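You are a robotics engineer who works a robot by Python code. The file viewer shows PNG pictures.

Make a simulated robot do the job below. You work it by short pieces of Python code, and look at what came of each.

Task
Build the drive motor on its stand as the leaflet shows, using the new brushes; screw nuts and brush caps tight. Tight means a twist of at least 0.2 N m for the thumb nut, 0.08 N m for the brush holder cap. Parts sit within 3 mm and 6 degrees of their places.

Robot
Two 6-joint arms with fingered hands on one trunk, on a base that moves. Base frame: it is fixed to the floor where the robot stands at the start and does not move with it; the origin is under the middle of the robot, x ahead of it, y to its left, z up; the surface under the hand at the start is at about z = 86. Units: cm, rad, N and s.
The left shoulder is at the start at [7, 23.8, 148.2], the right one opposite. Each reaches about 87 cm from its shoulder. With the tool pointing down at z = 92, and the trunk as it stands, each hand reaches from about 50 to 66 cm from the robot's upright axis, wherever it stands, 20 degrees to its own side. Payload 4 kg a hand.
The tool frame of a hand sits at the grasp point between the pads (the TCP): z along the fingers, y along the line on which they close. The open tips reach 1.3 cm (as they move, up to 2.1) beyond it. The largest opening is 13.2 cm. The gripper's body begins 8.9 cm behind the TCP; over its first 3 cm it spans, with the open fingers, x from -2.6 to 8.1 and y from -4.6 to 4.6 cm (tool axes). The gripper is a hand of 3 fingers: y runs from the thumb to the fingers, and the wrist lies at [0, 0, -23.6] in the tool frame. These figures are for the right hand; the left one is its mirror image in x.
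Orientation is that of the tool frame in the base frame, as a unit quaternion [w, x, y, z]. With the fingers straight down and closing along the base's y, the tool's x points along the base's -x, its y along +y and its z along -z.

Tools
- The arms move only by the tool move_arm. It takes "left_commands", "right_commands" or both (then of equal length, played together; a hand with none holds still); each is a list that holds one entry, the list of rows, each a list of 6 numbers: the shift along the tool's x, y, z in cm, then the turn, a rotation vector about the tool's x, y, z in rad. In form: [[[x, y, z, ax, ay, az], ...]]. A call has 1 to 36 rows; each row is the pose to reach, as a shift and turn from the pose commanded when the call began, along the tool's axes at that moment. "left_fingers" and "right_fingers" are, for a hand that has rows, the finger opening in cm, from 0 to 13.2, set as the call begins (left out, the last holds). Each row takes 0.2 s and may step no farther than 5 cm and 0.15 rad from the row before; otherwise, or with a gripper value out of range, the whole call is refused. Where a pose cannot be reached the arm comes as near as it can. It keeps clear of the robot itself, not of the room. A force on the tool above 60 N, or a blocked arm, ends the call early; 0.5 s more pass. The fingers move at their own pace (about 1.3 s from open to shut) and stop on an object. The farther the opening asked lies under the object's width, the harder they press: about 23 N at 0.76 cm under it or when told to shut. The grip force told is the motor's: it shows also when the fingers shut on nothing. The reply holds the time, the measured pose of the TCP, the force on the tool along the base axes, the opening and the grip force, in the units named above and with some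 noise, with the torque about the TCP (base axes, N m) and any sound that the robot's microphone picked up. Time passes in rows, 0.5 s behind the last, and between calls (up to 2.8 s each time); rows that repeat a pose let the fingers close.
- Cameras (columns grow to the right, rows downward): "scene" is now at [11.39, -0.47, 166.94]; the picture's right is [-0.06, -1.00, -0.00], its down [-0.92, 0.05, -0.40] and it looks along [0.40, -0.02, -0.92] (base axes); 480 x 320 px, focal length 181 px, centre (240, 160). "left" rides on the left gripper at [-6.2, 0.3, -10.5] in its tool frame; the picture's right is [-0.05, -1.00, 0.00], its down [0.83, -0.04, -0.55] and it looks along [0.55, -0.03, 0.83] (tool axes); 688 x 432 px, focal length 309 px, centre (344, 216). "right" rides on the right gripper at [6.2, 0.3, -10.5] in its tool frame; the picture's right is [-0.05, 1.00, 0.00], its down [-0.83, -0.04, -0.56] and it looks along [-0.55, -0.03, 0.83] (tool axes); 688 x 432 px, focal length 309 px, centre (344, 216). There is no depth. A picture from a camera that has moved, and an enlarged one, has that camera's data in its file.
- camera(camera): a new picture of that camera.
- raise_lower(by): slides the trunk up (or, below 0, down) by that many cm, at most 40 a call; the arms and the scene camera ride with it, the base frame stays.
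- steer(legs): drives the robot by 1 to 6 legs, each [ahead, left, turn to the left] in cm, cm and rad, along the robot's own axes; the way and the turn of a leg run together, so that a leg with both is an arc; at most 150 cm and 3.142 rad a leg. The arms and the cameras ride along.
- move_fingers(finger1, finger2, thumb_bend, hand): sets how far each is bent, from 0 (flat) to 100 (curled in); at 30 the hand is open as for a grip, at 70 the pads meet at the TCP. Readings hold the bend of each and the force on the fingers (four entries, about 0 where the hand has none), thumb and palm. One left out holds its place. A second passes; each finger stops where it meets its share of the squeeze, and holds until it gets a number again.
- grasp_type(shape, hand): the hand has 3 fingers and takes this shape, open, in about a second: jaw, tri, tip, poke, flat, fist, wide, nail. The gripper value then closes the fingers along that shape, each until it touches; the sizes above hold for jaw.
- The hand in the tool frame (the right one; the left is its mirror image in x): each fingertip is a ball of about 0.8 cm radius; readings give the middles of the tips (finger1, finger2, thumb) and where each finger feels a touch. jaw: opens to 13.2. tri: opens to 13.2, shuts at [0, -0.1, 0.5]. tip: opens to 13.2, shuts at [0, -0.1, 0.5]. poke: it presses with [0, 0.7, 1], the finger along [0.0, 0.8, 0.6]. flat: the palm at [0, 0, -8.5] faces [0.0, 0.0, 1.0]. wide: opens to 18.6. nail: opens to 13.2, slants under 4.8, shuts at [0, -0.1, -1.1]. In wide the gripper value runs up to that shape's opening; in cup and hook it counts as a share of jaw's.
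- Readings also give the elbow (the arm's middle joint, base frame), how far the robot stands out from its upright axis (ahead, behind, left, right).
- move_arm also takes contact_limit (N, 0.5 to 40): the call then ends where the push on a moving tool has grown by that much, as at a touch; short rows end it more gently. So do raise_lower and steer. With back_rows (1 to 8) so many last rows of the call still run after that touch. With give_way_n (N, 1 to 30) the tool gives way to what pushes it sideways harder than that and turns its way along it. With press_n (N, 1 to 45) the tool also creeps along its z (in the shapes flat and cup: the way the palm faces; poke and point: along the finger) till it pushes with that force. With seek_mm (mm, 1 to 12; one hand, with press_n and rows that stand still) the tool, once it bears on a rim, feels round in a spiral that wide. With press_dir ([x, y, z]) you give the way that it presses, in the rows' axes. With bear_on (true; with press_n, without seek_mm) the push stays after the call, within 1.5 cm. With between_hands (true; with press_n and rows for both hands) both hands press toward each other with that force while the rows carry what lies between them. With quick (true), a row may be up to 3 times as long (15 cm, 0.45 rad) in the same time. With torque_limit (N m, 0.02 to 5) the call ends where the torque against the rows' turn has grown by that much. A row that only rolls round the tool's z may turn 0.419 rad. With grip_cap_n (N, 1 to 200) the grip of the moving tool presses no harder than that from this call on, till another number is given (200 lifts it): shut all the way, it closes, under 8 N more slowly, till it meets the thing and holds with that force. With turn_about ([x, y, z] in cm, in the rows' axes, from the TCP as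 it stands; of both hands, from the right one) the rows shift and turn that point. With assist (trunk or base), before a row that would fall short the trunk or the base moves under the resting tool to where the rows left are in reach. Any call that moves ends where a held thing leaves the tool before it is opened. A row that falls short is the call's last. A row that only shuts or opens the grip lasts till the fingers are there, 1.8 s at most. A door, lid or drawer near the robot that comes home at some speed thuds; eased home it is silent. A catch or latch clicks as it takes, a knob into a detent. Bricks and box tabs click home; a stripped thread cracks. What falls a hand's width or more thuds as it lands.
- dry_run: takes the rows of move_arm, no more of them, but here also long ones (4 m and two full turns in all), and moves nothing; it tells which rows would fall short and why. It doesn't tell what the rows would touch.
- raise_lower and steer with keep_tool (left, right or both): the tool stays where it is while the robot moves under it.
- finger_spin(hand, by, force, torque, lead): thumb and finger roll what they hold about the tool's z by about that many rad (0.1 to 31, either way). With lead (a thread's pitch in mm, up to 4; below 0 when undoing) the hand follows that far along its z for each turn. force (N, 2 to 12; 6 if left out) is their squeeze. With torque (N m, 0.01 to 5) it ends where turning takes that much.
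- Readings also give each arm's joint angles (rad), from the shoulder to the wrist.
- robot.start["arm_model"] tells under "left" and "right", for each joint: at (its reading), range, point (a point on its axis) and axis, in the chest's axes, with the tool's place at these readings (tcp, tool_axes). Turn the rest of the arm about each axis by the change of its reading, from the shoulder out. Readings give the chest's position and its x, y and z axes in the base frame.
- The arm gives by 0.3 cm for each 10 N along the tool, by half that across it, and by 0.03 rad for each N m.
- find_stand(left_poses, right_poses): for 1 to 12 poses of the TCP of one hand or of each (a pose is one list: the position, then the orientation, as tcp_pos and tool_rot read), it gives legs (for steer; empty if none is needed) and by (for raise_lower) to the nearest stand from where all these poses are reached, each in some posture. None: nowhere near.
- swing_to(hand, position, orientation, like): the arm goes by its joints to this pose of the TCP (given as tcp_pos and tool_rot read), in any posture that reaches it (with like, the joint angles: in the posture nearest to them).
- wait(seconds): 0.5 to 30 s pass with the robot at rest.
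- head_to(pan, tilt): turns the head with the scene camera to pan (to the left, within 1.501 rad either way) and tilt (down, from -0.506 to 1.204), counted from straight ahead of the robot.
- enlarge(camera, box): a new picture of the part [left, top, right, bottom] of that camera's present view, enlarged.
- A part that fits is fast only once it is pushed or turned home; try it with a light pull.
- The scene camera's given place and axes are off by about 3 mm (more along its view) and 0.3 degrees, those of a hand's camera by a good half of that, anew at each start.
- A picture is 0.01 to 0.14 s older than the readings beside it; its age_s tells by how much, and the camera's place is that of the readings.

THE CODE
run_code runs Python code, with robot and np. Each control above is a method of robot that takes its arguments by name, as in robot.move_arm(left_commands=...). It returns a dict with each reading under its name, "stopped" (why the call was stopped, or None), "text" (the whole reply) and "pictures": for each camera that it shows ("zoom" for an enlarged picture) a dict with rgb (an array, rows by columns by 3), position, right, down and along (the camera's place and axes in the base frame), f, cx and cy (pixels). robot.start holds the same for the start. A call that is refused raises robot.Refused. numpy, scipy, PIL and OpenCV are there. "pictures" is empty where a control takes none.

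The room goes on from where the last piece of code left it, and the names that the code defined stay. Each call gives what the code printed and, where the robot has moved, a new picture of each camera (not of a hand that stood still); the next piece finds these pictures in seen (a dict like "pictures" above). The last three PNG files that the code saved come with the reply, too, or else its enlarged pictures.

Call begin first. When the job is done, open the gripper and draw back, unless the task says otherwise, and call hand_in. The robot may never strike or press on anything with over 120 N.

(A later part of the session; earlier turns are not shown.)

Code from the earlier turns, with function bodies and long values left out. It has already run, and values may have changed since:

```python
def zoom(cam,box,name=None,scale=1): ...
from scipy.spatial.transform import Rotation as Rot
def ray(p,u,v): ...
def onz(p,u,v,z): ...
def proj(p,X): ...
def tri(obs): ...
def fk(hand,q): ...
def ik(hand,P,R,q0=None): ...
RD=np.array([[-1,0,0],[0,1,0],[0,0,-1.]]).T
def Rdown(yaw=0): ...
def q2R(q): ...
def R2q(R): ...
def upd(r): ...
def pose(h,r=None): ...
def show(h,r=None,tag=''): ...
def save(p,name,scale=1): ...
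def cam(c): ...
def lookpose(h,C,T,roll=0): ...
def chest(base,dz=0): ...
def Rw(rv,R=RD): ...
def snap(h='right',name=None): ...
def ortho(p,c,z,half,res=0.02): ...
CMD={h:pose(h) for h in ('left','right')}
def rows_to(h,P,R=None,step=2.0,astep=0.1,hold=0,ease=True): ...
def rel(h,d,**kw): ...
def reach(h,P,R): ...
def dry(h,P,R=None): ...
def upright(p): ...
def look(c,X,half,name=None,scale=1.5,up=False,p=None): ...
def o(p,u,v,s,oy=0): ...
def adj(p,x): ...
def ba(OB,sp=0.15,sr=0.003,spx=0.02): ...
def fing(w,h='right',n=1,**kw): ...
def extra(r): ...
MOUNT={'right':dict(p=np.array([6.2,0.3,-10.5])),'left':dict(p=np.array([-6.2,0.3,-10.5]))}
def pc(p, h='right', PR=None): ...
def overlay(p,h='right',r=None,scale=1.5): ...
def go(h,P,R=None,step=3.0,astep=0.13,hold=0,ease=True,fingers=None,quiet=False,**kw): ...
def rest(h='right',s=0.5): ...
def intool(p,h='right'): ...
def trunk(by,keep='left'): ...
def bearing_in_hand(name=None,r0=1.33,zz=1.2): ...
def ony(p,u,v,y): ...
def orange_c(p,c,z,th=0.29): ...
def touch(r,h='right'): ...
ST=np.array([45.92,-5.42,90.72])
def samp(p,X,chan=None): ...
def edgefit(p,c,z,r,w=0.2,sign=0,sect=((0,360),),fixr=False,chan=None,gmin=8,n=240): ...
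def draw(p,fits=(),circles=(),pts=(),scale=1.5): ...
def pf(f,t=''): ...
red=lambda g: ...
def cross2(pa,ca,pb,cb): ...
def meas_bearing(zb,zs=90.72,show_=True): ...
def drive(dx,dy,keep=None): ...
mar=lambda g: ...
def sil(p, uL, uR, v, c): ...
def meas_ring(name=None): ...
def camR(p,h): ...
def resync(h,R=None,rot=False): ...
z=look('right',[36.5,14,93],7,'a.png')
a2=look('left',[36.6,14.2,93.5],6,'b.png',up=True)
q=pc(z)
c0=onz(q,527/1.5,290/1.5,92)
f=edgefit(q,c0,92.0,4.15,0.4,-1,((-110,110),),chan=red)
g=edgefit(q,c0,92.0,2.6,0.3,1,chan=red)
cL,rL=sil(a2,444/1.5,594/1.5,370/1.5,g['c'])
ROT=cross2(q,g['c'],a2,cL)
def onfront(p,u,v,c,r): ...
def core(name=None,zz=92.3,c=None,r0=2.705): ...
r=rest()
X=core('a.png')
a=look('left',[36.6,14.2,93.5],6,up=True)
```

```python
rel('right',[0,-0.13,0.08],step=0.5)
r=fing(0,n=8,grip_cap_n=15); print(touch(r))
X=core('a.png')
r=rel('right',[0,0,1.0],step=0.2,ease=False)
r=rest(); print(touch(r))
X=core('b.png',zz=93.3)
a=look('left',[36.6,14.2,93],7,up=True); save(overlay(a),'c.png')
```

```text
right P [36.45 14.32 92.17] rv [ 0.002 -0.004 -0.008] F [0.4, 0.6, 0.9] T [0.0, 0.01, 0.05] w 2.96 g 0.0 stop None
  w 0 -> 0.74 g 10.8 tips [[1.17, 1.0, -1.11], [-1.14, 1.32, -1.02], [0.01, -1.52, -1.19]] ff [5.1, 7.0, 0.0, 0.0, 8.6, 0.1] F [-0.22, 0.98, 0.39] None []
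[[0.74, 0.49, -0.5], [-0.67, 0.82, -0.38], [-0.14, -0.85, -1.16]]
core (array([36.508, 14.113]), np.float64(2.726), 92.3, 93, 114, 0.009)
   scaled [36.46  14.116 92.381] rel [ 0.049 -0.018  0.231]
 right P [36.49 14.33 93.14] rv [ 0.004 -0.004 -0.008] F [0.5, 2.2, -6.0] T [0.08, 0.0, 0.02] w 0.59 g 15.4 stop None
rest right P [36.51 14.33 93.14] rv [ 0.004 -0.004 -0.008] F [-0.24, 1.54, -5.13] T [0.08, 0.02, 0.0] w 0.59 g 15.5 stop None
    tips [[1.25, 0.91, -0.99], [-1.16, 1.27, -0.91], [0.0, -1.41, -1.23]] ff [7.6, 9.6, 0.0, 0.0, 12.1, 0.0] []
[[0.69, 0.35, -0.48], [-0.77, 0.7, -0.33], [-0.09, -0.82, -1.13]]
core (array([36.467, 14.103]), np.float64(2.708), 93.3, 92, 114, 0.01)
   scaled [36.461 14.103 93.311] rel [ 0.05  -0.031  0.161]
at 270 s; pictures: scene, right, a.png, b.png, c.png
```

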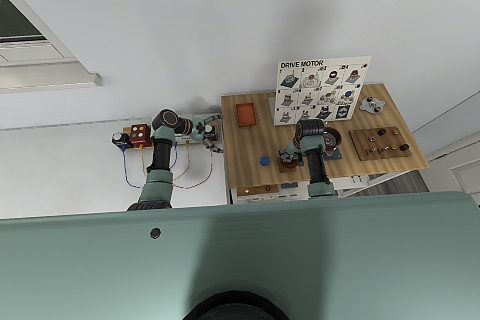

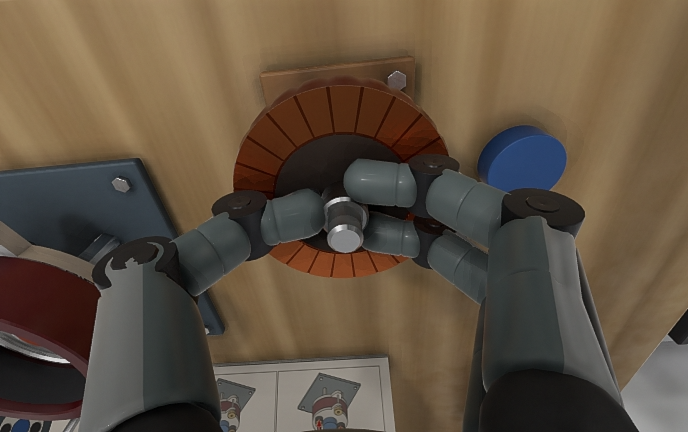

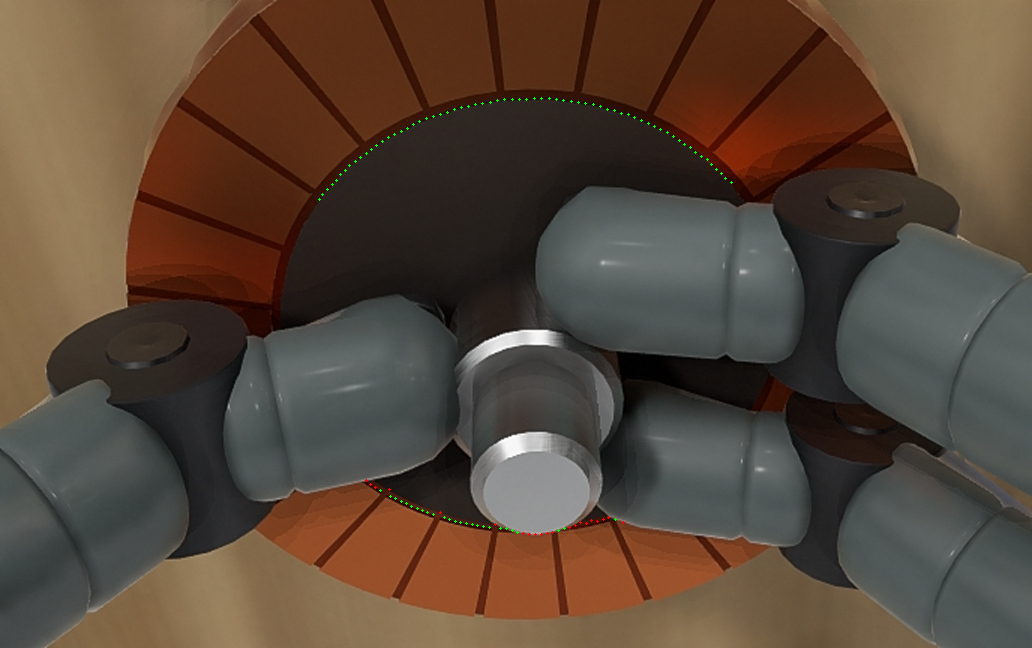

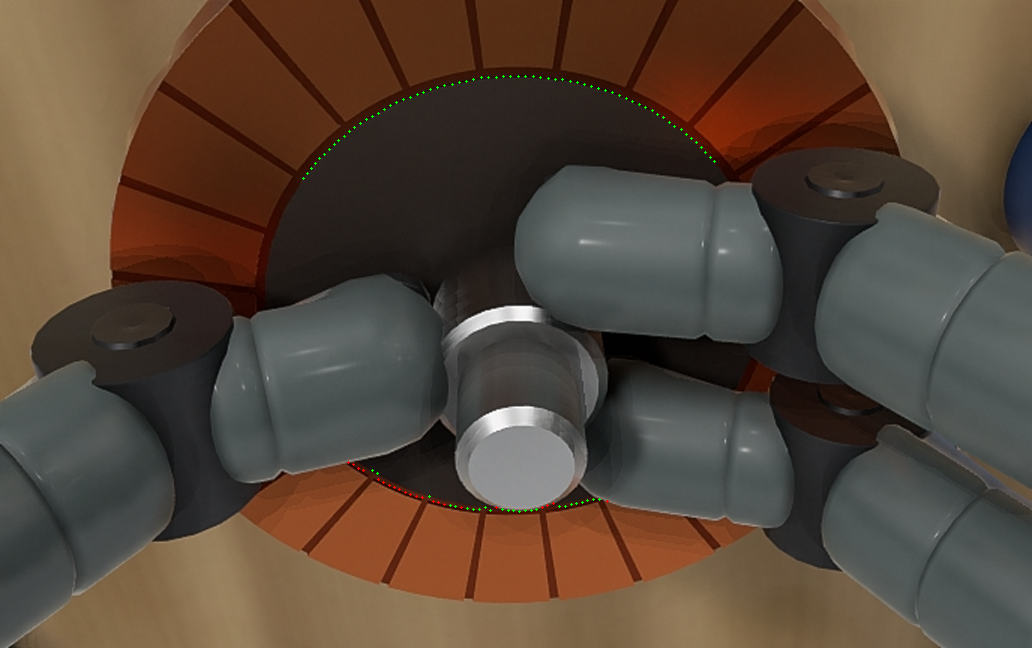

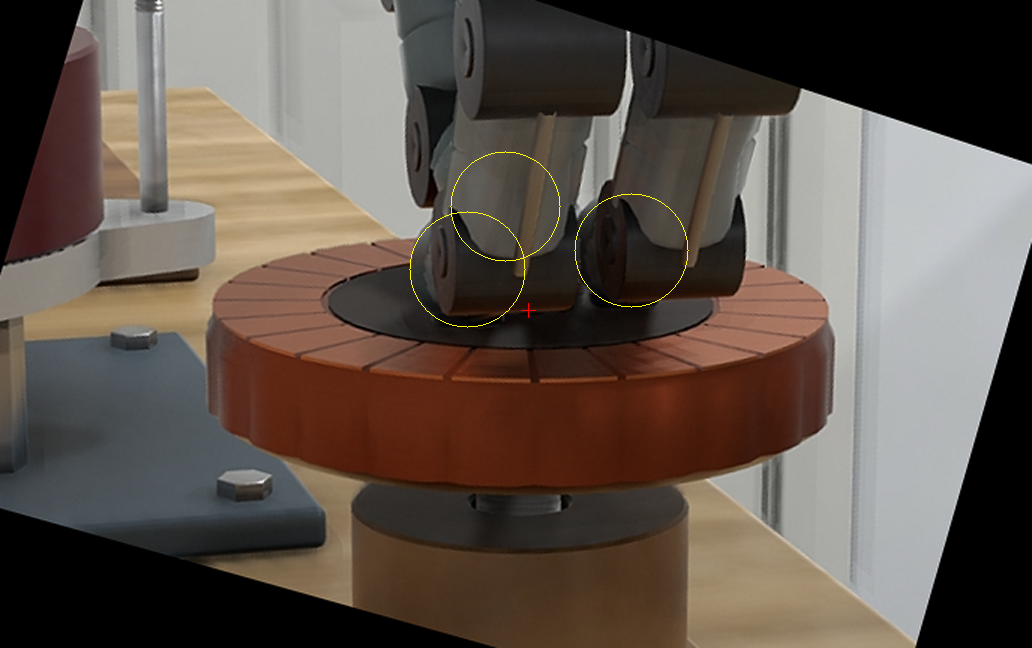

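```python
r=rel('right',[0,0,-0.95],step=0.1,ease=False,hold=2)
fing(3.0,n=5)
rel('right',[0,0,2.6],step=1)
upd(robot.grasp_type(shape='tip',hand='right')); fing(2.4,n=7)
X=core()
go('right',[X[0]+0.02,X[1]+0.0,94.4],RD,step=1)
r=rel('right',[0,0,-1.0],step=0.07,ease=False,contact_limit=2.5)
r=rest(); print(touch(r))
X=core()
rel('right',[0,0,0.05],step=0.5)
r=fing(0,n=12,grip_cap_n=14); print(touch(r))
r=rest(); print(touch(r))
X=core('a.png')
```

```text
right P [36.43 14.24 92.22] rv [ 0.004 -0.004 -0.008] F [0.47, 0.76, -1.33] T [0.1, 0.0, -0.04] w 0.59 g 15.1 stop None
  w 3.0 -> 3.14 g 0.1 tips [[1.24, 2.24, -1.13], [-1.22, 2.31, -1.08], [-0.07, -2.45, -1.21]] ff [0.0, 0.0, 0.0, 0.1, 0.0, 0.0] F [0.01, 0.18, 0.25] None []
 right P [36.42 14.28 94.92] rv [ 0.    -0.004 -0.008] F [0.1, 0.4, -0.6] T [0.01, -0.01, -0.02] w 3.14 g 0.1 stop None
  w 2.4 -> 2.48 g 0.1 tips [[1.17, 2.08, 0.49], [-1.19, 2.06, 0.5], [0.03, -2.12, 0.35]] ff [0.0, 0.0, 0.1, 0.0, 0.0, 0.0] F [-0.01, -0.1, 0.01] None []
core (array([36.465, 14.029]), np.float64(2.716), 92.3, 108, 117, 0.005)
   scaled [36.438 14.03  92.355] rel [ 0.028 -0.104 -2.445]
 right P [36.52 14.15 94.34] rv [ 0.    -0.002 -0.008] F [-1.3, 0.5, 0.7] T [-0.04, 0.0, 0.0] w 2.48 g 0.0 stop None
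 right P [36.55 13.99 93.81] rv [ 0.002 -0.004 -0.008] F [-0.4, 0.3, 1.3] T [0.01, 0.0, -0.03] w 2.48 g 0.2 stop stopped in row 12 (right hand): the force on the tool changed by as much as was asked; the commanded pose now lies on the row's line, as far along as the tool got
rest right P [36.54 13.99 93.81] rv [ 0.002 -0.004 -0.008] F [0.4, 0.23, 0.54] T [0.06, -0.03, -0.02] w 2.48 g 0.0 stop None
    tips [[1.17, 2.08, 0.49], [-1.19, 2.06, 0.5], [0.03, -2.12, 0.35]] ff [0.1, 0.7, 0.0, 0.1, 0.0, 0.0] []
[None, [-0.96, 1.93, 1.45], None]
core (array([36.518, 14.093]), np.float64(2.724), 92.3, 115, 122, 0.005)
   scaled [36.473 14.095 92.386] rel [ 0.015  0.064 -1.424]
 right P [36.54 14.   93.81] rv [ 0.002 -0.004 -0.008] F [0.8, 0.5, 0.5] T [0.01, 0.0, -0.02] w 2.48 g 0.0 stop None
  w 0 -> 0.93 g 14.0 tips [[1.22, 0.84, 0.39], [-1.19, 1.1, 0.49], [-0.01, -1.48, 0.3]] ff [5.4, 8.6, 0.0, 0.1, 11.7, 0.0] F [-0.08, 0.45, 0.28] None []
[[0.68, 0.61, 0.46], [-0.76, 0.84, 0.52], [-0.1, -0.64, 0.35]]
rest right P [36.54 13.99 93.77] rv [ 0.002 -0.004 -0.008] F [-0.08, -0.2, -0.03] T [0.01, 0.0, 0.03] w 0.93 g 14.2 stop None
    tips [[1.22, 0.84, 0.39], [-1.19, 1.1, 0.49], [-0.01, -1.48, 0.3]] ff [5.5, 8.6, 0.0, 0.0, 11.9, 0.1] []
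[[0.76, 0.63, 0.39], [-0.68, 0.82, 0.52], [-0.04, -0.68, 0.34]]
core (array([36.563, 14.09 ]), np.float64(2.742), 92.3, 102, 107, 0.005)
   scaled [36.478 14.093 92.464] rel [ 0.019  0.063 -1.396]
at 288 s; pictures: scene, right, a.png
```

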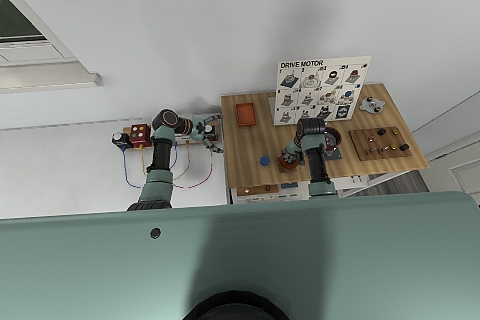

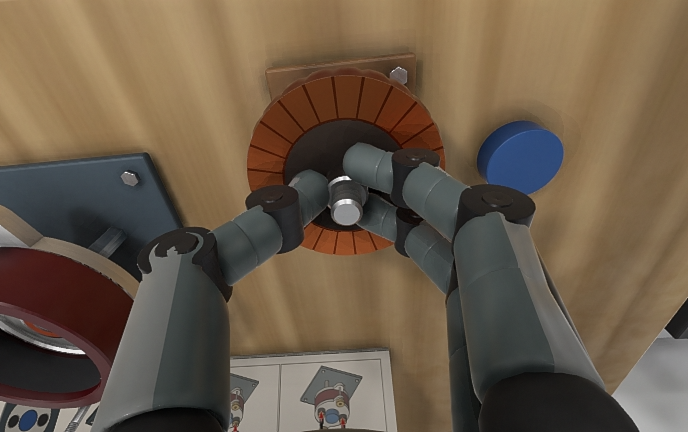

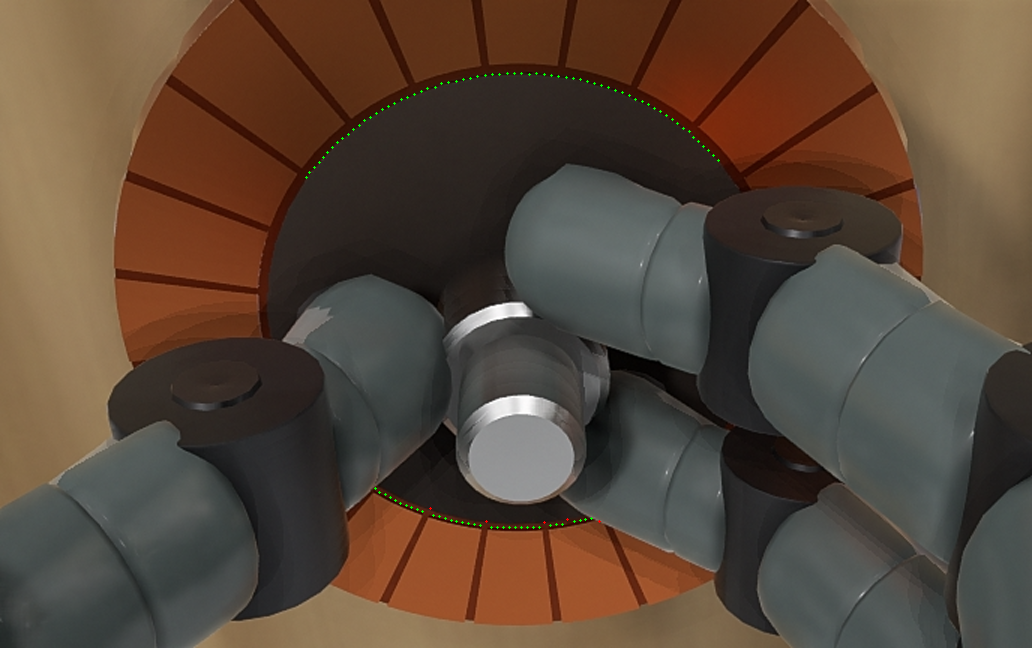

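```python
r=rel('right',[0,0,1.0],step=0.2,ease=False)
r=rest(s=2); print(touch(r))
X=core(zz=93.3)
d=X-CMD['right'][0]
if abs(d[2]+1.42)<0.2 and not r['stopped']:
    r=rel('right',[0,0,1.5],step=0.25,ease=False)
    r=rest(); print(touch(r)); X=core('a.png',zz=94.8)
a=look('left',[36.6,14.2,93],7,up=True); save(overlay(a),'b.png')
```

```text
right P [36.48 14.   94.89] rv [ 0.002 -0.004 -0.008] F [0.8, -0.2, -5.1] T [0.01, 0.0, 0.01] w 0.9 g 13.7 stop None
rest right P [36.47 14.   94.88] rv [ 0.002 -0.004 -0.008] F [-0.03, 0.14, -5.11] T [0.03, -0.01, -0.01] w 0.9 g 14.3 stop None
    tips [[1.2, 0.92, 0.49], [-1.19, 1.1, 0.49], [-0.01, -1.48, 0.3]] ff [5.7, 8.5, 0.0, 0.0, 10.9, 0.0] []
[[0.79, 0.67, 0.52], [-0.67, 0.84, 0.58], [-0.12, -0.68, 0.39]]
core (array([36.534, 14.09 ]), np.float64(2.732), 93.3, 102, 106, 0.008)
   scaled [36.471 14.092 93.422] rel [ 0.013  0.062 -1.438]
 right P [36.58 14.14 96.34] rv [ 0.    -0.004 -0.008] F [0.6, 0.7, -4.5] T [-0.02, 0.05, 0.0] w 0.9 g 13.9 stop None
rest right P [36.58 14.14 96.31] rv [ 0.002 -0.002 -0.008] F [-0.51, -0.35, -5.16] T [0.01, -0.01, 0.0] w 0.9 g 14.2 stop None
    tips [[1.2, 0.92, 0.49], [-1.19, 1.1, 0.49], [-0.01, -1.48, 0.3]] ff [5.8, 8.6, 0.1, 0.0, 10.8, 0.1] []
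[[0.69, 0.56, 0.49], [-0.72, 0.79, 0.48], [-0.13, -0.72, 0.4]]
core (array([36.519, 14.092]), np.float64(2.723), 94.8, 100, 106, 0.009)
   scaled [36.477 14.094 94.882] rel [ 0.019  0.064 -1.478]
at 294 s; pictures: scene, right, a.png, b.png
```

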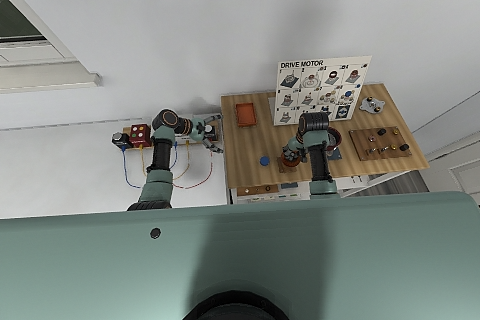

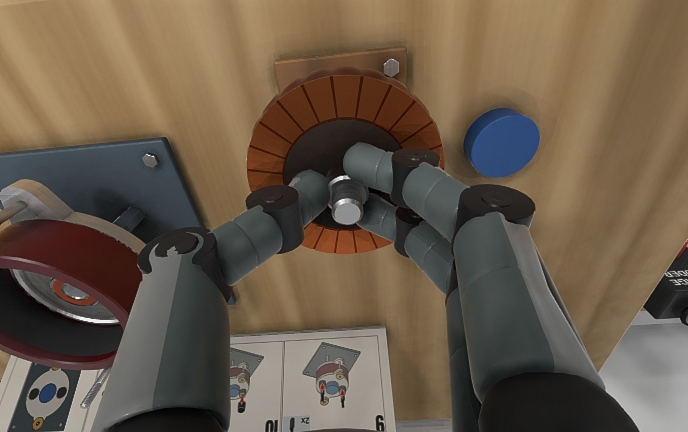

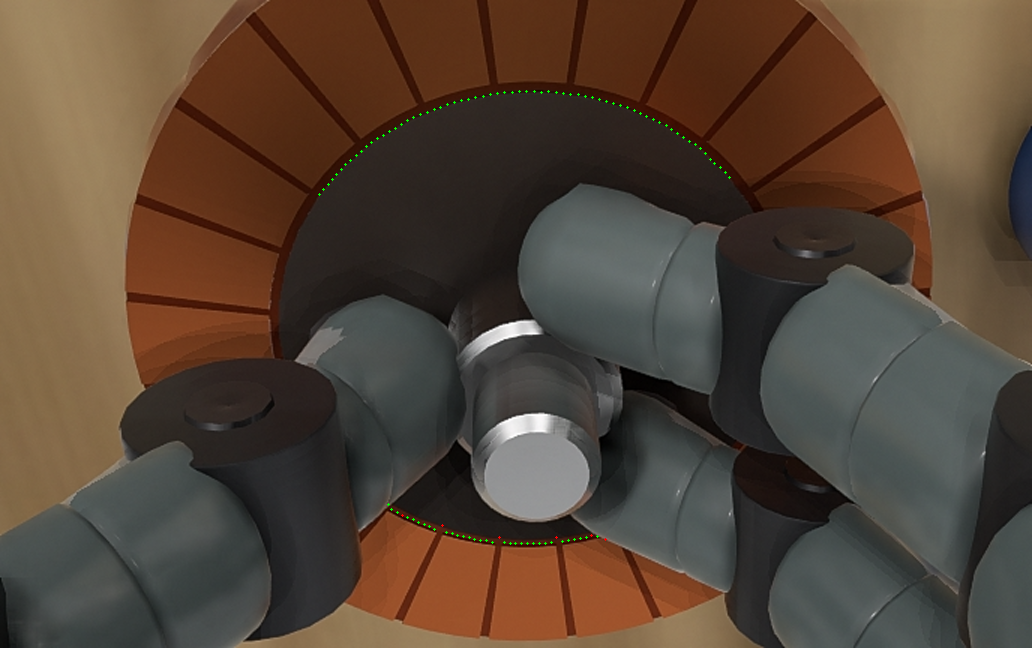

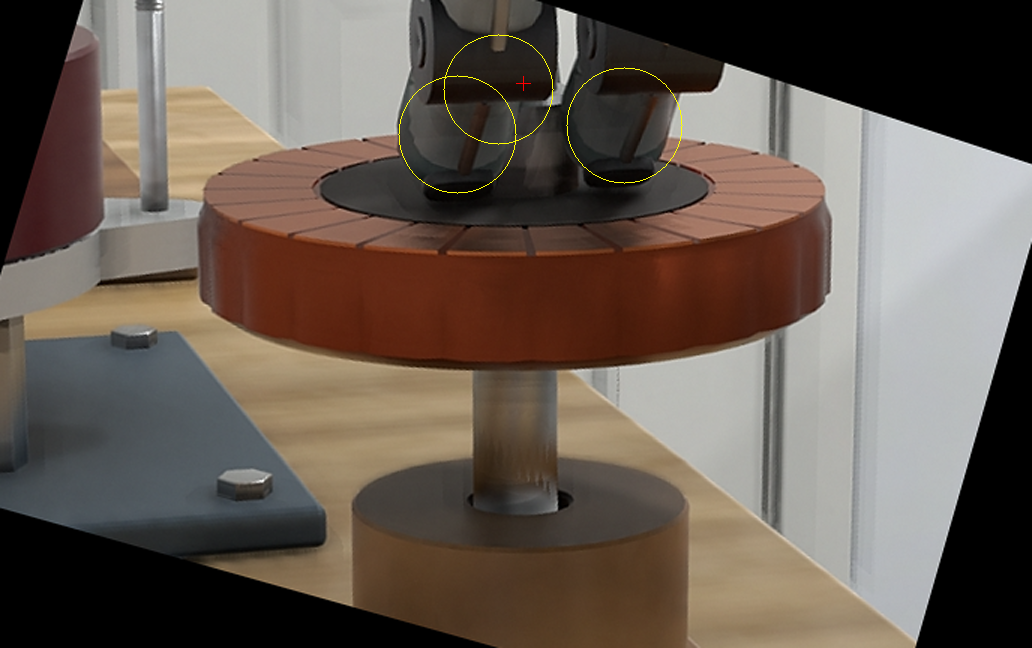

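```python
def rotor_in_hand():
    z=zoom('right',[244,90,444,256]); q=intool(z)
    g=edgefit(q,[0,0.06],-1.45,2.7,0.3,1,((-35,35),(130,230)),chan=red)
    k=2.705/g['r']; o_=q['position']; X=o_+(np.r_[g['c'],-1.45]-o_)*k
    top=edgefit(q,[0,0.06],1.2,0.5,0.12,0)
    print('in hand',X,'top',top['c'],round(top['r'],3)); return X
rotor_in_hand()
for i in range(2):
    r=rest(s=5); rotor_in_hand()
```

```text
in hand [ 0.019  0.065 -1.479] top [-0.003  0.106] 0.477
rest right P [36.57 14.14 96.31] rv [ 0.002 -0.002 -0.008] F [-0.26, 0.3, -5.11] T [0.04, 0.04, 0.0] w 0.9 g 13.9 stop None
    tips [[1.2, 0.92, 0.49], [-1.19, 1.1, 0.49], [-0.01, -1.48, 0.3]] ff [5.6, 9.0, 0.0, 0.1, 10.5, 0.0] []
in hand [ 0.012  0.07  -1.479] top [-0.015  0.111] 0.479
rest right P [36.57 14.13 96.3 ] rv [ 0.002 -0.002 -0.008] F [-0.41, 0.22, -5.05] T [0.06, 0.0, 0.02] w 0.92 g 13.9 stop None
    tips [[1.2, 0.92, 0.49], [-1.19, 1.1, 0.49], [-0.01, -1.48, 0.3]] ff [5.7, 10.1, 0.0, 0.1, 11.2, 0.1] []
in hand [ 0.004  0.064 -1.467] top [-0.022  0.099] 0.48
at 304 s; pictures: scene, 608_zoom.png, 610_zoom.png, 612_zoom.png
```

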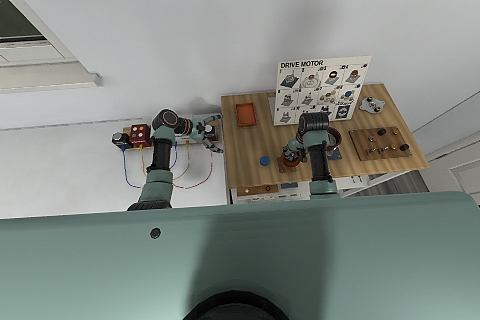

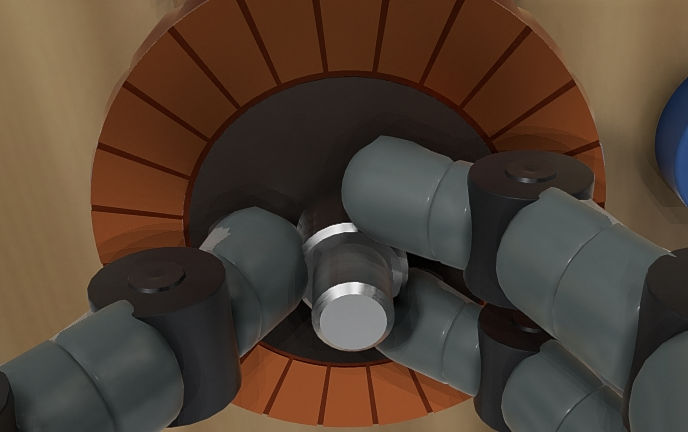

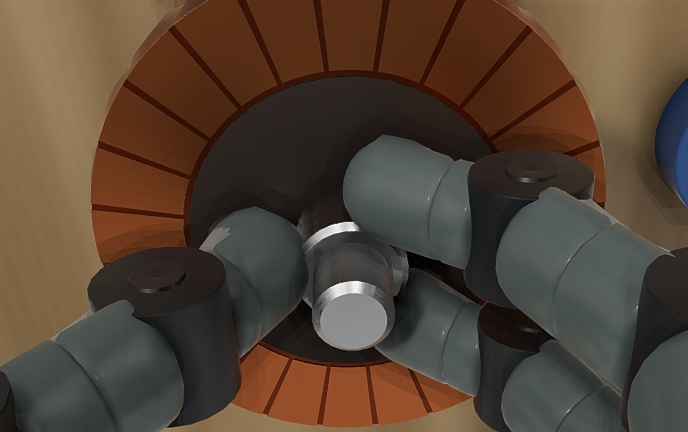

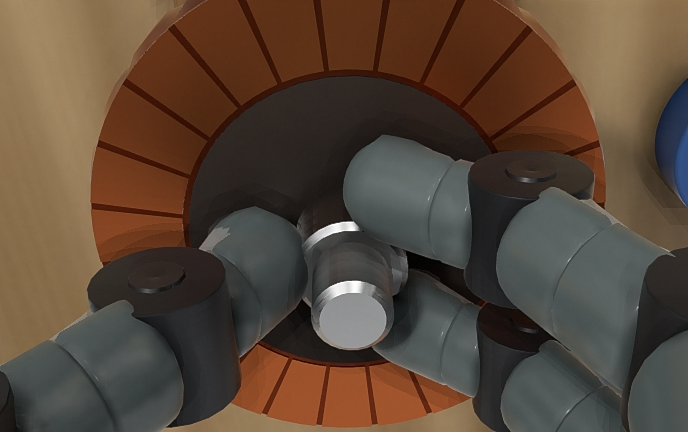

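```python
r=rel('right',[0,0,3.2],step=0.4)
r=rest(); print(touch(r)); rotor_in_hand()
a=look('left',[36.6,14.2,95.5],8,up=True); save(overlay(a),'b.png')
```

```text
right P [36.49 14.12 99.59] rv [ 0.002 -0.004 -0.008] F [0.0, 0.1, -5.8] T [0.01, 0.02, -0.02] w 0.92 g 13.9 stop None
rest right P [36.48 14.11 99.58] rv [ 0.    -0.002 -0.008] F [-0.32, 0.31, -5.02] T [0.01, -0.01, 0.0] w 0.92 g 14.3 stop None
    tips [[1.2, 0.92, 0.49], [-1.19, 1.1, 0.49], [-0.01, -1.48, 0.3]] ff [5.6, 10.5, 0.0, 0.1, 11.4, 0.0] []
[[0.64, 0.55, 0.47], [-0.67, 0.8, 0.48], [-0.13, -0.64, 0.38]]
in hand [-0.018  0.057 -1.361] top [-0.061  0.075] 0.511
at 307 s; pictures: scene, right, b.png
```

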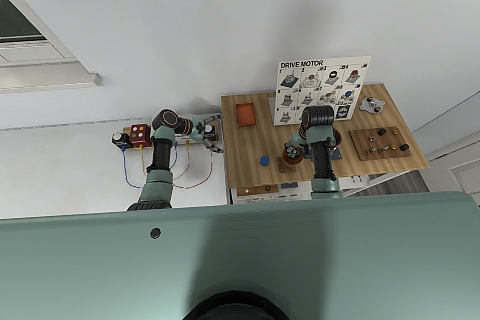

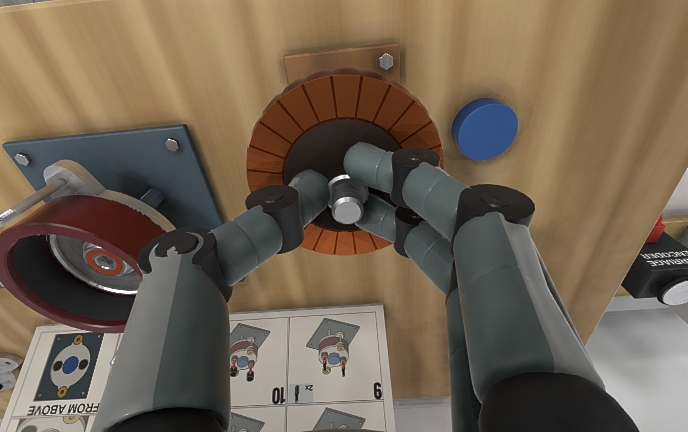

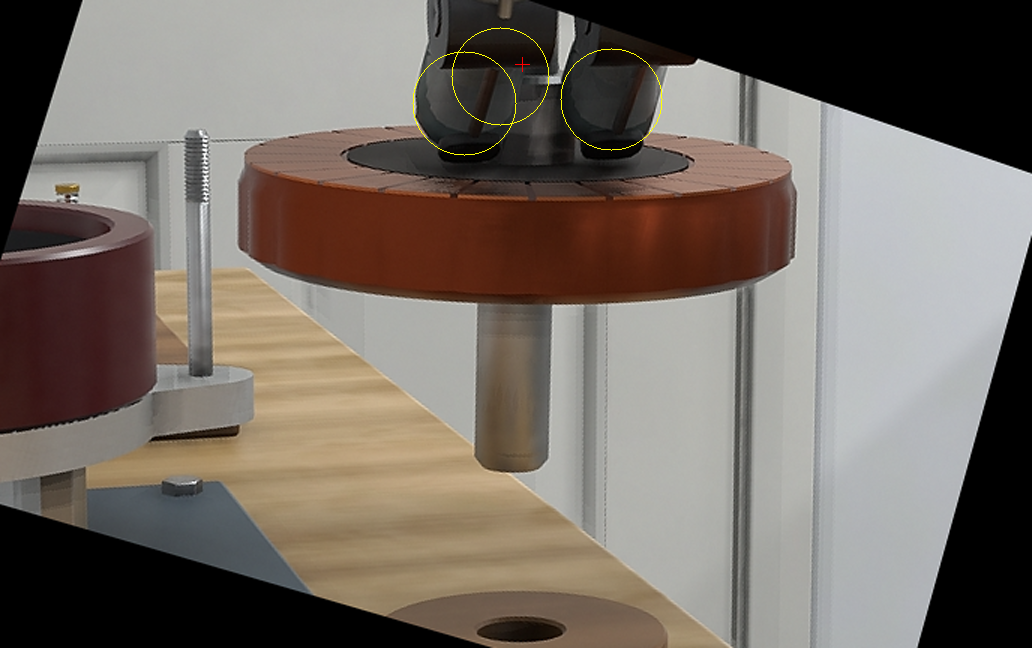

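```python
go('right',[38,14.1,101.5],RD,step=0.8)
go('right',[46,16,102.3],RD,step=1.0)
rotor_in_hand()
drive(0,-22)
r=rest(); rotor_in_hand()
a=look('left',[45.9,-5.4,97.5],9,'a.png',up=True)
```

```text
right P [ 38.02  14.05 101.51] rv [ 0.    -0.004 -0.008] F [-0.2, -0.4, -4.5] T [-0.02, 0.03, 0.03] w 0.92 g 13.7 stop None
 right P [ 46.19  16.02 102.44] rv [ 0.    -0.002 -0.008] F [-1.0, -0.1, -5.0] T [0.0, -0.02, 0.01] w 0.92 g 13.1 stop None
in hand [-0.03   0.059 -1.328] top [-0.057  0.095] 0.503
base [-5.95, 17.42, 0.006] [-5.58, 17.21, 147.85] []
resync left [47.054 22.816 99.855] was [47.04  44.814 99.855] tcp-cam [ 0.173  0.069 -0.11 ] rot err [-0.001 -0.001  0.004] [-0.    -0.001  0.003]
resync right [ 46.21   -6.015 102.348] was [ 46.   16.  102.3] tcp-cam [-0.     0.17  -0.017] rot err [ 0.     0.    -0.004] [ 0.001 -0.002 -0.004]
rest right P [ 46.21  -5.94 102.34] rv [ 0.     0.    -0.004] F [-0.23, -0.08, -5.04] T [0.01, 0.03, 0.01] w 0.92 g 13.8 stop None
    tips [[1.2, 0.92, 0.49], [-1.19, 1.1, 0.49], [-0.01, -1.48, 0.3]] ff [5.7, 10.5, 0.0, 0.0, 11.2, 0.0] []
in hand [-0.027  0.059 -1.345] top [-0.063  0.09 ] 0.507
at 316 s; pictures: scene, right, left, a.png
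```

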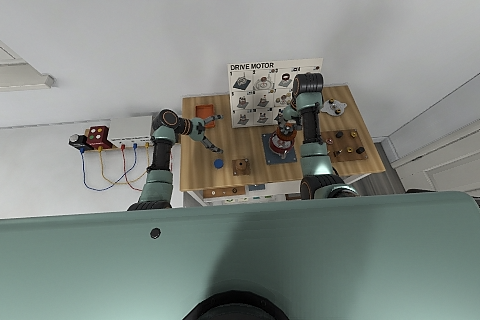

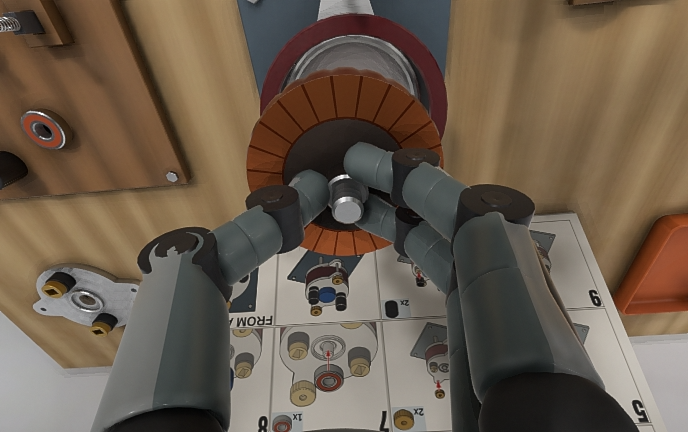

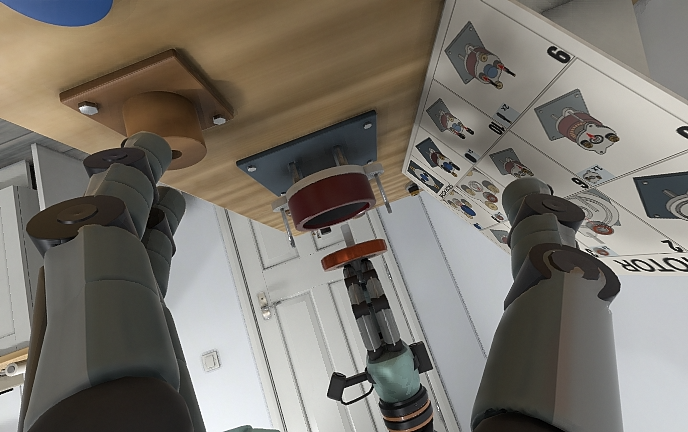

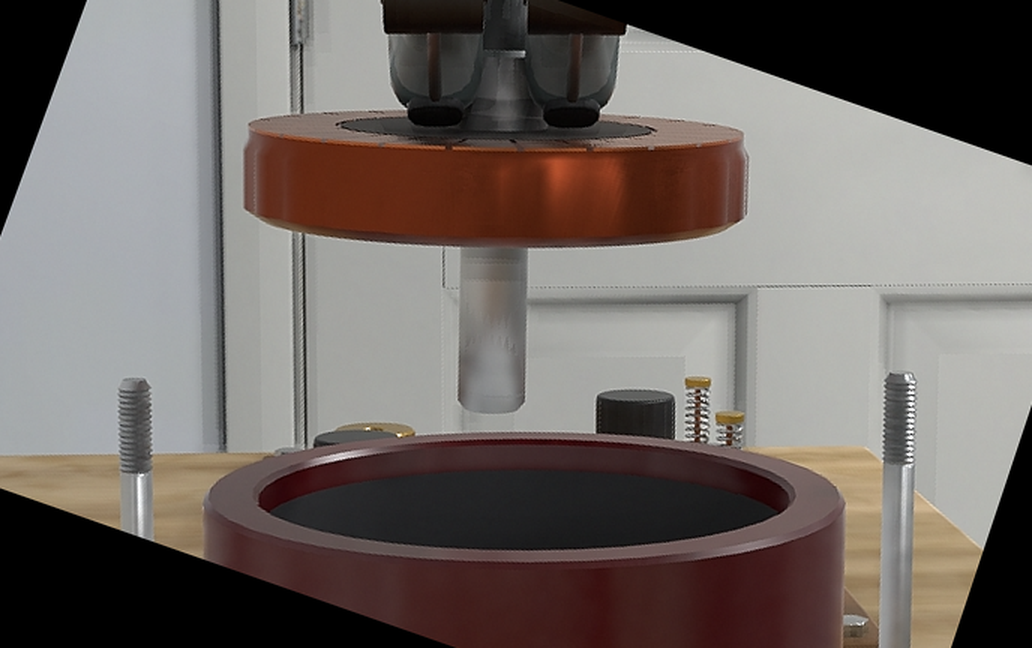

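```python
def col_edges(p,v0,v1,u0,u1,chan=None):
    g=p['rgb'].astype(np.float32); g=g if chan is None else chan(g)[...,None]
    prof=g[int(v0):int(v1)].mean(0); d=np.linalg.norm(prof[2:]-prof[:-2],axis=1); 
    out=[]
    for a_,b_ in (u0,u1):
        a_,b_=int(a_),int(b_); j=a_+int(d[a_-1:b_-1].argmax()); y0,y1,y2=d[j-2],d[j-1],d[j]
        out.append(j+0.5+0.5*(y0-y2)/(y0-2*y1+y2+1e-9))
    return out
def vcyl(p,c,z0,z1,r,w=0.25,chan=None):
    # lateral place of an upright cylinder in an upright picture
    c=np.array(c[:2],float); n=np.cross(np.r_[c-p['position'][:2],0],[0,0,1.]); n/=np.linalg.norm(n)
    zz=np.linspace(z0,z1,25); res=[]
    for s in (-1,1):
        t=s*r+np.arange(-w,w,0.005)
        X=np.r_[c,0]+t[None,:,None]*n+zz[:,None,None]*np.array([0,0,1.])
        prof=np.stack([samp(p,X,(lambda g,k=k:g[...,k]))[0].mean(0) for k in range(3)],-1)
        d=np.linalg.norm(prof[8:]-prof[:-8],axis=1); res.append(t[4+d.argmax()])
    m=np.mean(res); return c+m*n[:2],(res[1]-res[0])/2
P=CMD['right'][0].copy()
def rotor_axis(a,c):
    zt=CMD['right'][0][2]-1.4
    d=vcyl(a,c,zt-1.3,zt-0.6,4.41,0.4); s=vcyl(a,c,zt-4.5,zt-3.9,0.6,0.35); s2=vcyl(a,c,zt-2.9,zt-2.4,0.6,0.35)
    print('disc',d,'mid',s2,'tip',s,'lean(x per cm down)',(s[0][0]-d[0][0])/3.25); return d,s
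rotor_axis(a,[46.3,-5.9]); print('ring',vcyl(a,ST,93.4,94,5.6,0.4))
go('right',P,Rdown(-np.pi/2),astep=0.08)
a=look('left',[45.9,-5.4,97.5],9,'a.png',up=True); rotor_axis(a,[46.3,-5.9]); print('ring',vcyl(a,ST,93.4,94,5.6,0.4))
rotor_in_hand()
```

```text
disc (array([46.47 , -5.902]), np.float64(4.565)) mid (array([46.452, -5.902]), np.float64(0.7475)) tip (array([46.322, -5.9  ]), np.float64(0.5925)) lean(x per cm down) -0.04538129076400511
ring (array([45.763, -5.417]), np.float64(5.6525))
 right P [ 46.24  -5.94 102.39] rv [ 0.002 -0.    -1.571] F [0.1, -0.5, -4.8] T [0.0, 0.02, -0.01] w 0.92 g 14.4 stop None
disc (array([46.495, -5.902]), np.float64(4.550000000000001)) mid (array([46.422, -5.902]), np.float64(0.7875000000000001)) tip (array([46.185, -5.899]), np.float64(0.59)) lean(x per cm down) -0.09537733997168428
ring (array([45.77 , -5.417]), np.float64(5.654999999999999))
in hand [-0.015  0.065 -1.378] top [-0.08   0.094] 0.501
at 322 s; pictures: scene, right, a.png
```

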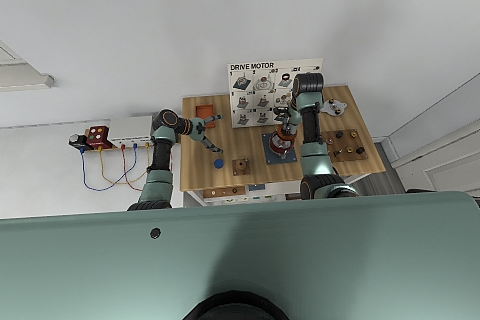

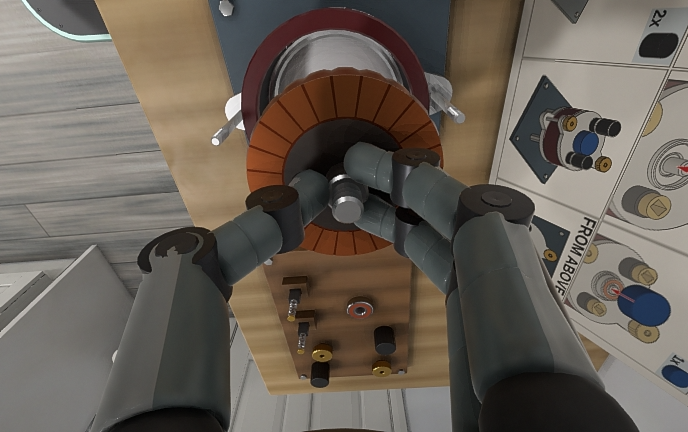

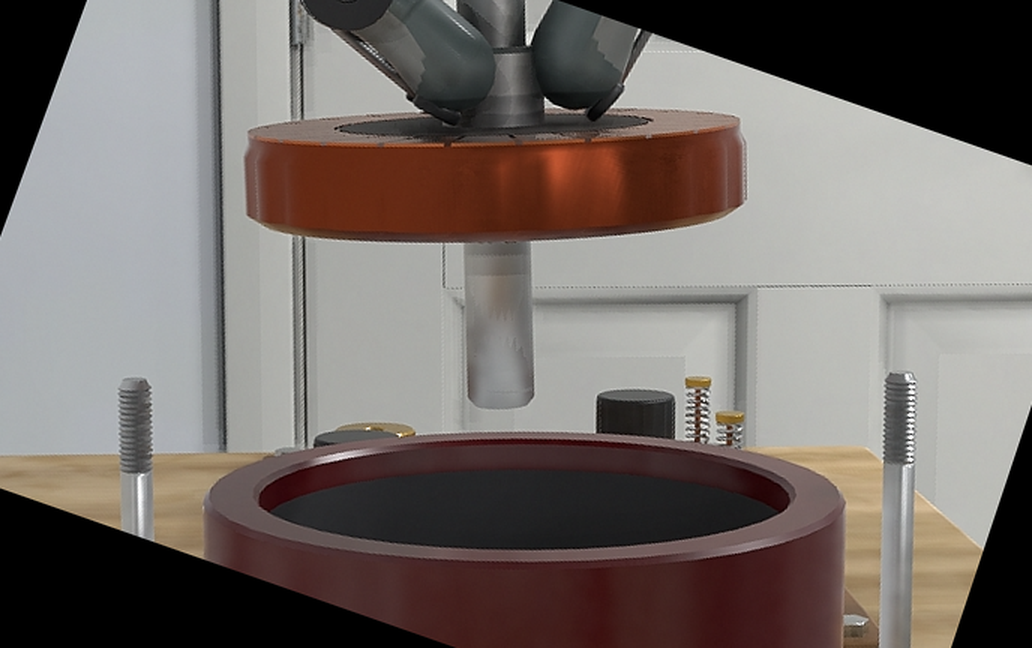

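```python
Rr=Rw([0.024,0.018,0])
go('right',[45.75,-5.5,102.0],Rr,astep=0.08,step=1)
def meas_rotor(na=None,nb=None):
    P,R=CMD['right']
    z=zoom('right',[200,0,490,200] if P[2]>99 else [200,40,490,270]); q=pc(z)
    f=edgefit(q,ST,94.3,5.6,0.5,-1,((95,265),),chan=mar); pf(f,'ring')
    f_=edgefit(q,f['c'],94.3,5.604,0.2,-1,((95,265),),chan=mar,fixr=True); pf(f_,'ring fix')
    X=P+R@RD.T@rotor_in_hand(); print('core',X,'ring-core',f['c']-X[:2],f_['c']-X[:2])
    if na: save(draw(q,[f]),na)
    a=look('left',[45.8,-5.4,P[2]-5],8.5,up=True)
    if nb: save(a,nb,1.5)
    return a
a=meas_rotor('a.png','b.png')
print('tip',vcyl(a,[45.8,-5.4],96.1,96.7,0.6,0.2),'ring',vcyl(a,[45.8,-5.4],93.4,94,5.6,0.25))
```

```text
right P [ 45.83  -5.42 101.96] rv [ 0.026  0.014 -0.004] F [0.5, 0.2, -5.0] T [-0.02, 0.02, 0.02] w 0.92 g 14.0 stop None
ring (array([45.738, -5.362]), np.float64(5.624), 94.3, 105, 114, 0.008)
ring fix (array([45.71 , -5.361]), 5.604, 94.3, 111, 114, 0.012)
in hand [-0.045  0.057 -1.304] top [-0.094  0.099] 0.51
core [ 45.682  -5.411 100.699] ring-core [0.055 0.05 ] [0.028 0.05 ]
tip (array([45.817, -5.4  ]), np.float64(0.5974999999999999)) ring (array([45.758, -5.399]), np.float64(5.637499999999999))
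at 328 s; pictures: scene, right, a.png, b.png
```

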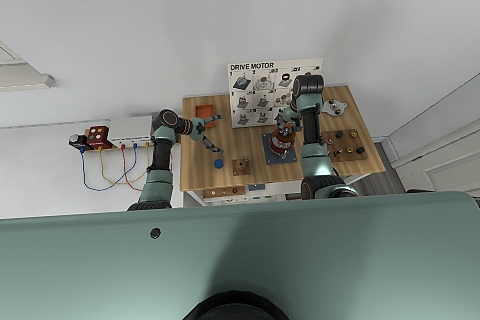

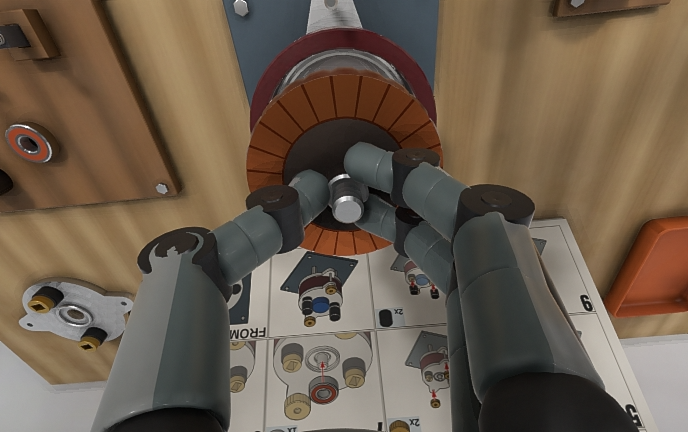

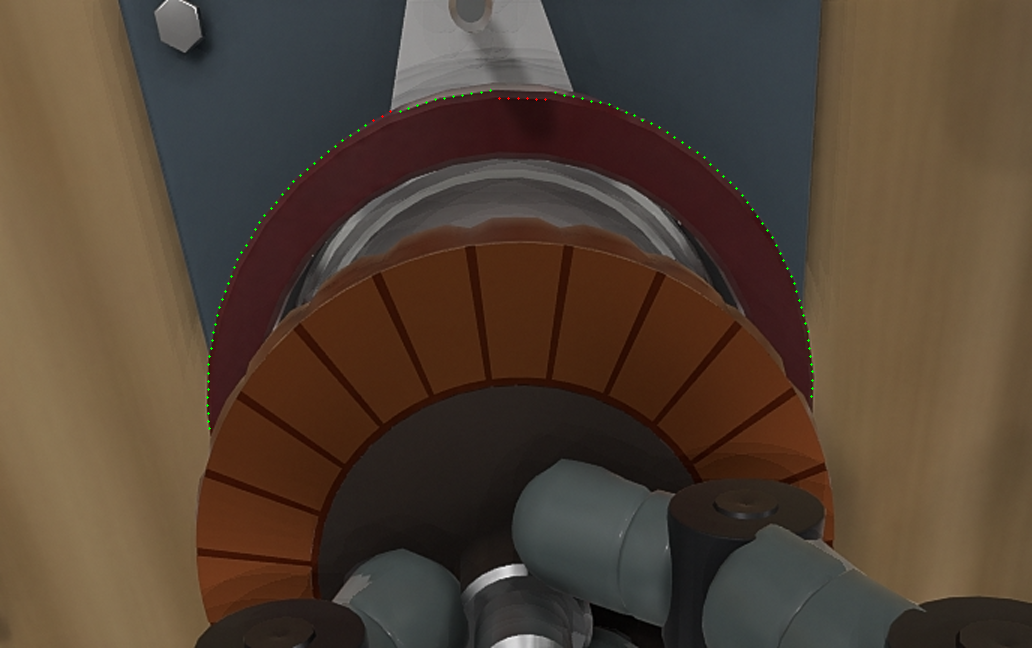

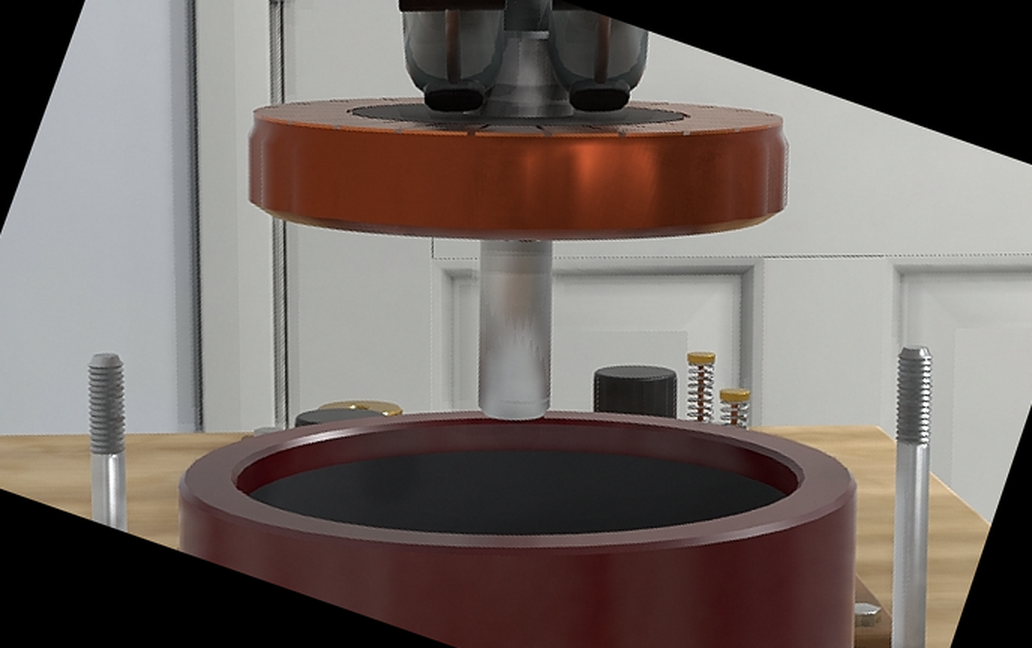

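```python
Rr=Rw([0.024,0.026,0])
go('right',CMD['right'][0]+[0.03,0.06,-3.4],Rr,step=0.6)
r=rest()
a=meas_rotor('a.png','b.png')
print('shaft',vcyl(a,[45.8,-5.4],94.2,94.7,0.6,0.2),'disc',vcyl(a,[45.8,-5.4],96.0,96.6,4.42,0.15),'ring',vcyl(a,[45.8,-5.4],93.4,94,5.6,0.25))
```

```text
right P [45.83 -5.53 98.61] rv [ 0.024  0.022 -0.01 ] F [-0.3, 0.8, -4.9] T [-0.04, -0.01, -0.01] w 0.92 g 14.0 stop None
rest right P [45.82 -5.55 98.63] rv [ 0.024  0.022 -0.01 ] F [-0.64, 0.52, -5.18] T [-0.04, -0.03, 0.0] w 0.92 g 13.6 stop None
    tips [[1.2, 0.92, 0.49], [-1.19, 1.1, 0.49], [-0.01, -1.48, 0.3]] ff [6.0, 10.7, 0.1, 0.0, 11.1, 0.1] []
ring (array([45.761, -5.4  ]), np.float64(5.643), 94.3, 80, 80, 0.007)
ring fix (array([45.704, -5.394]), 5.604, 94.3, 75, 82, 0.014)
in hand [-0.044  0.06  -1.308] top [-0.099  0.098] 0.511
core [45.702 -5.348 97.295] ring-core [ 0.059 -0.051] [ 0.002 -0.045]
shaft (array([45.81, -5.4 ]), np.float64(0.605)) disc (array([45.788, -5.4  ]), np.float64(4.4325)) ring (array([45.765, -5.399]), np.float64(5.6499999999999995))
at 331 s; pictures: scene, right, a.png, b.png
```

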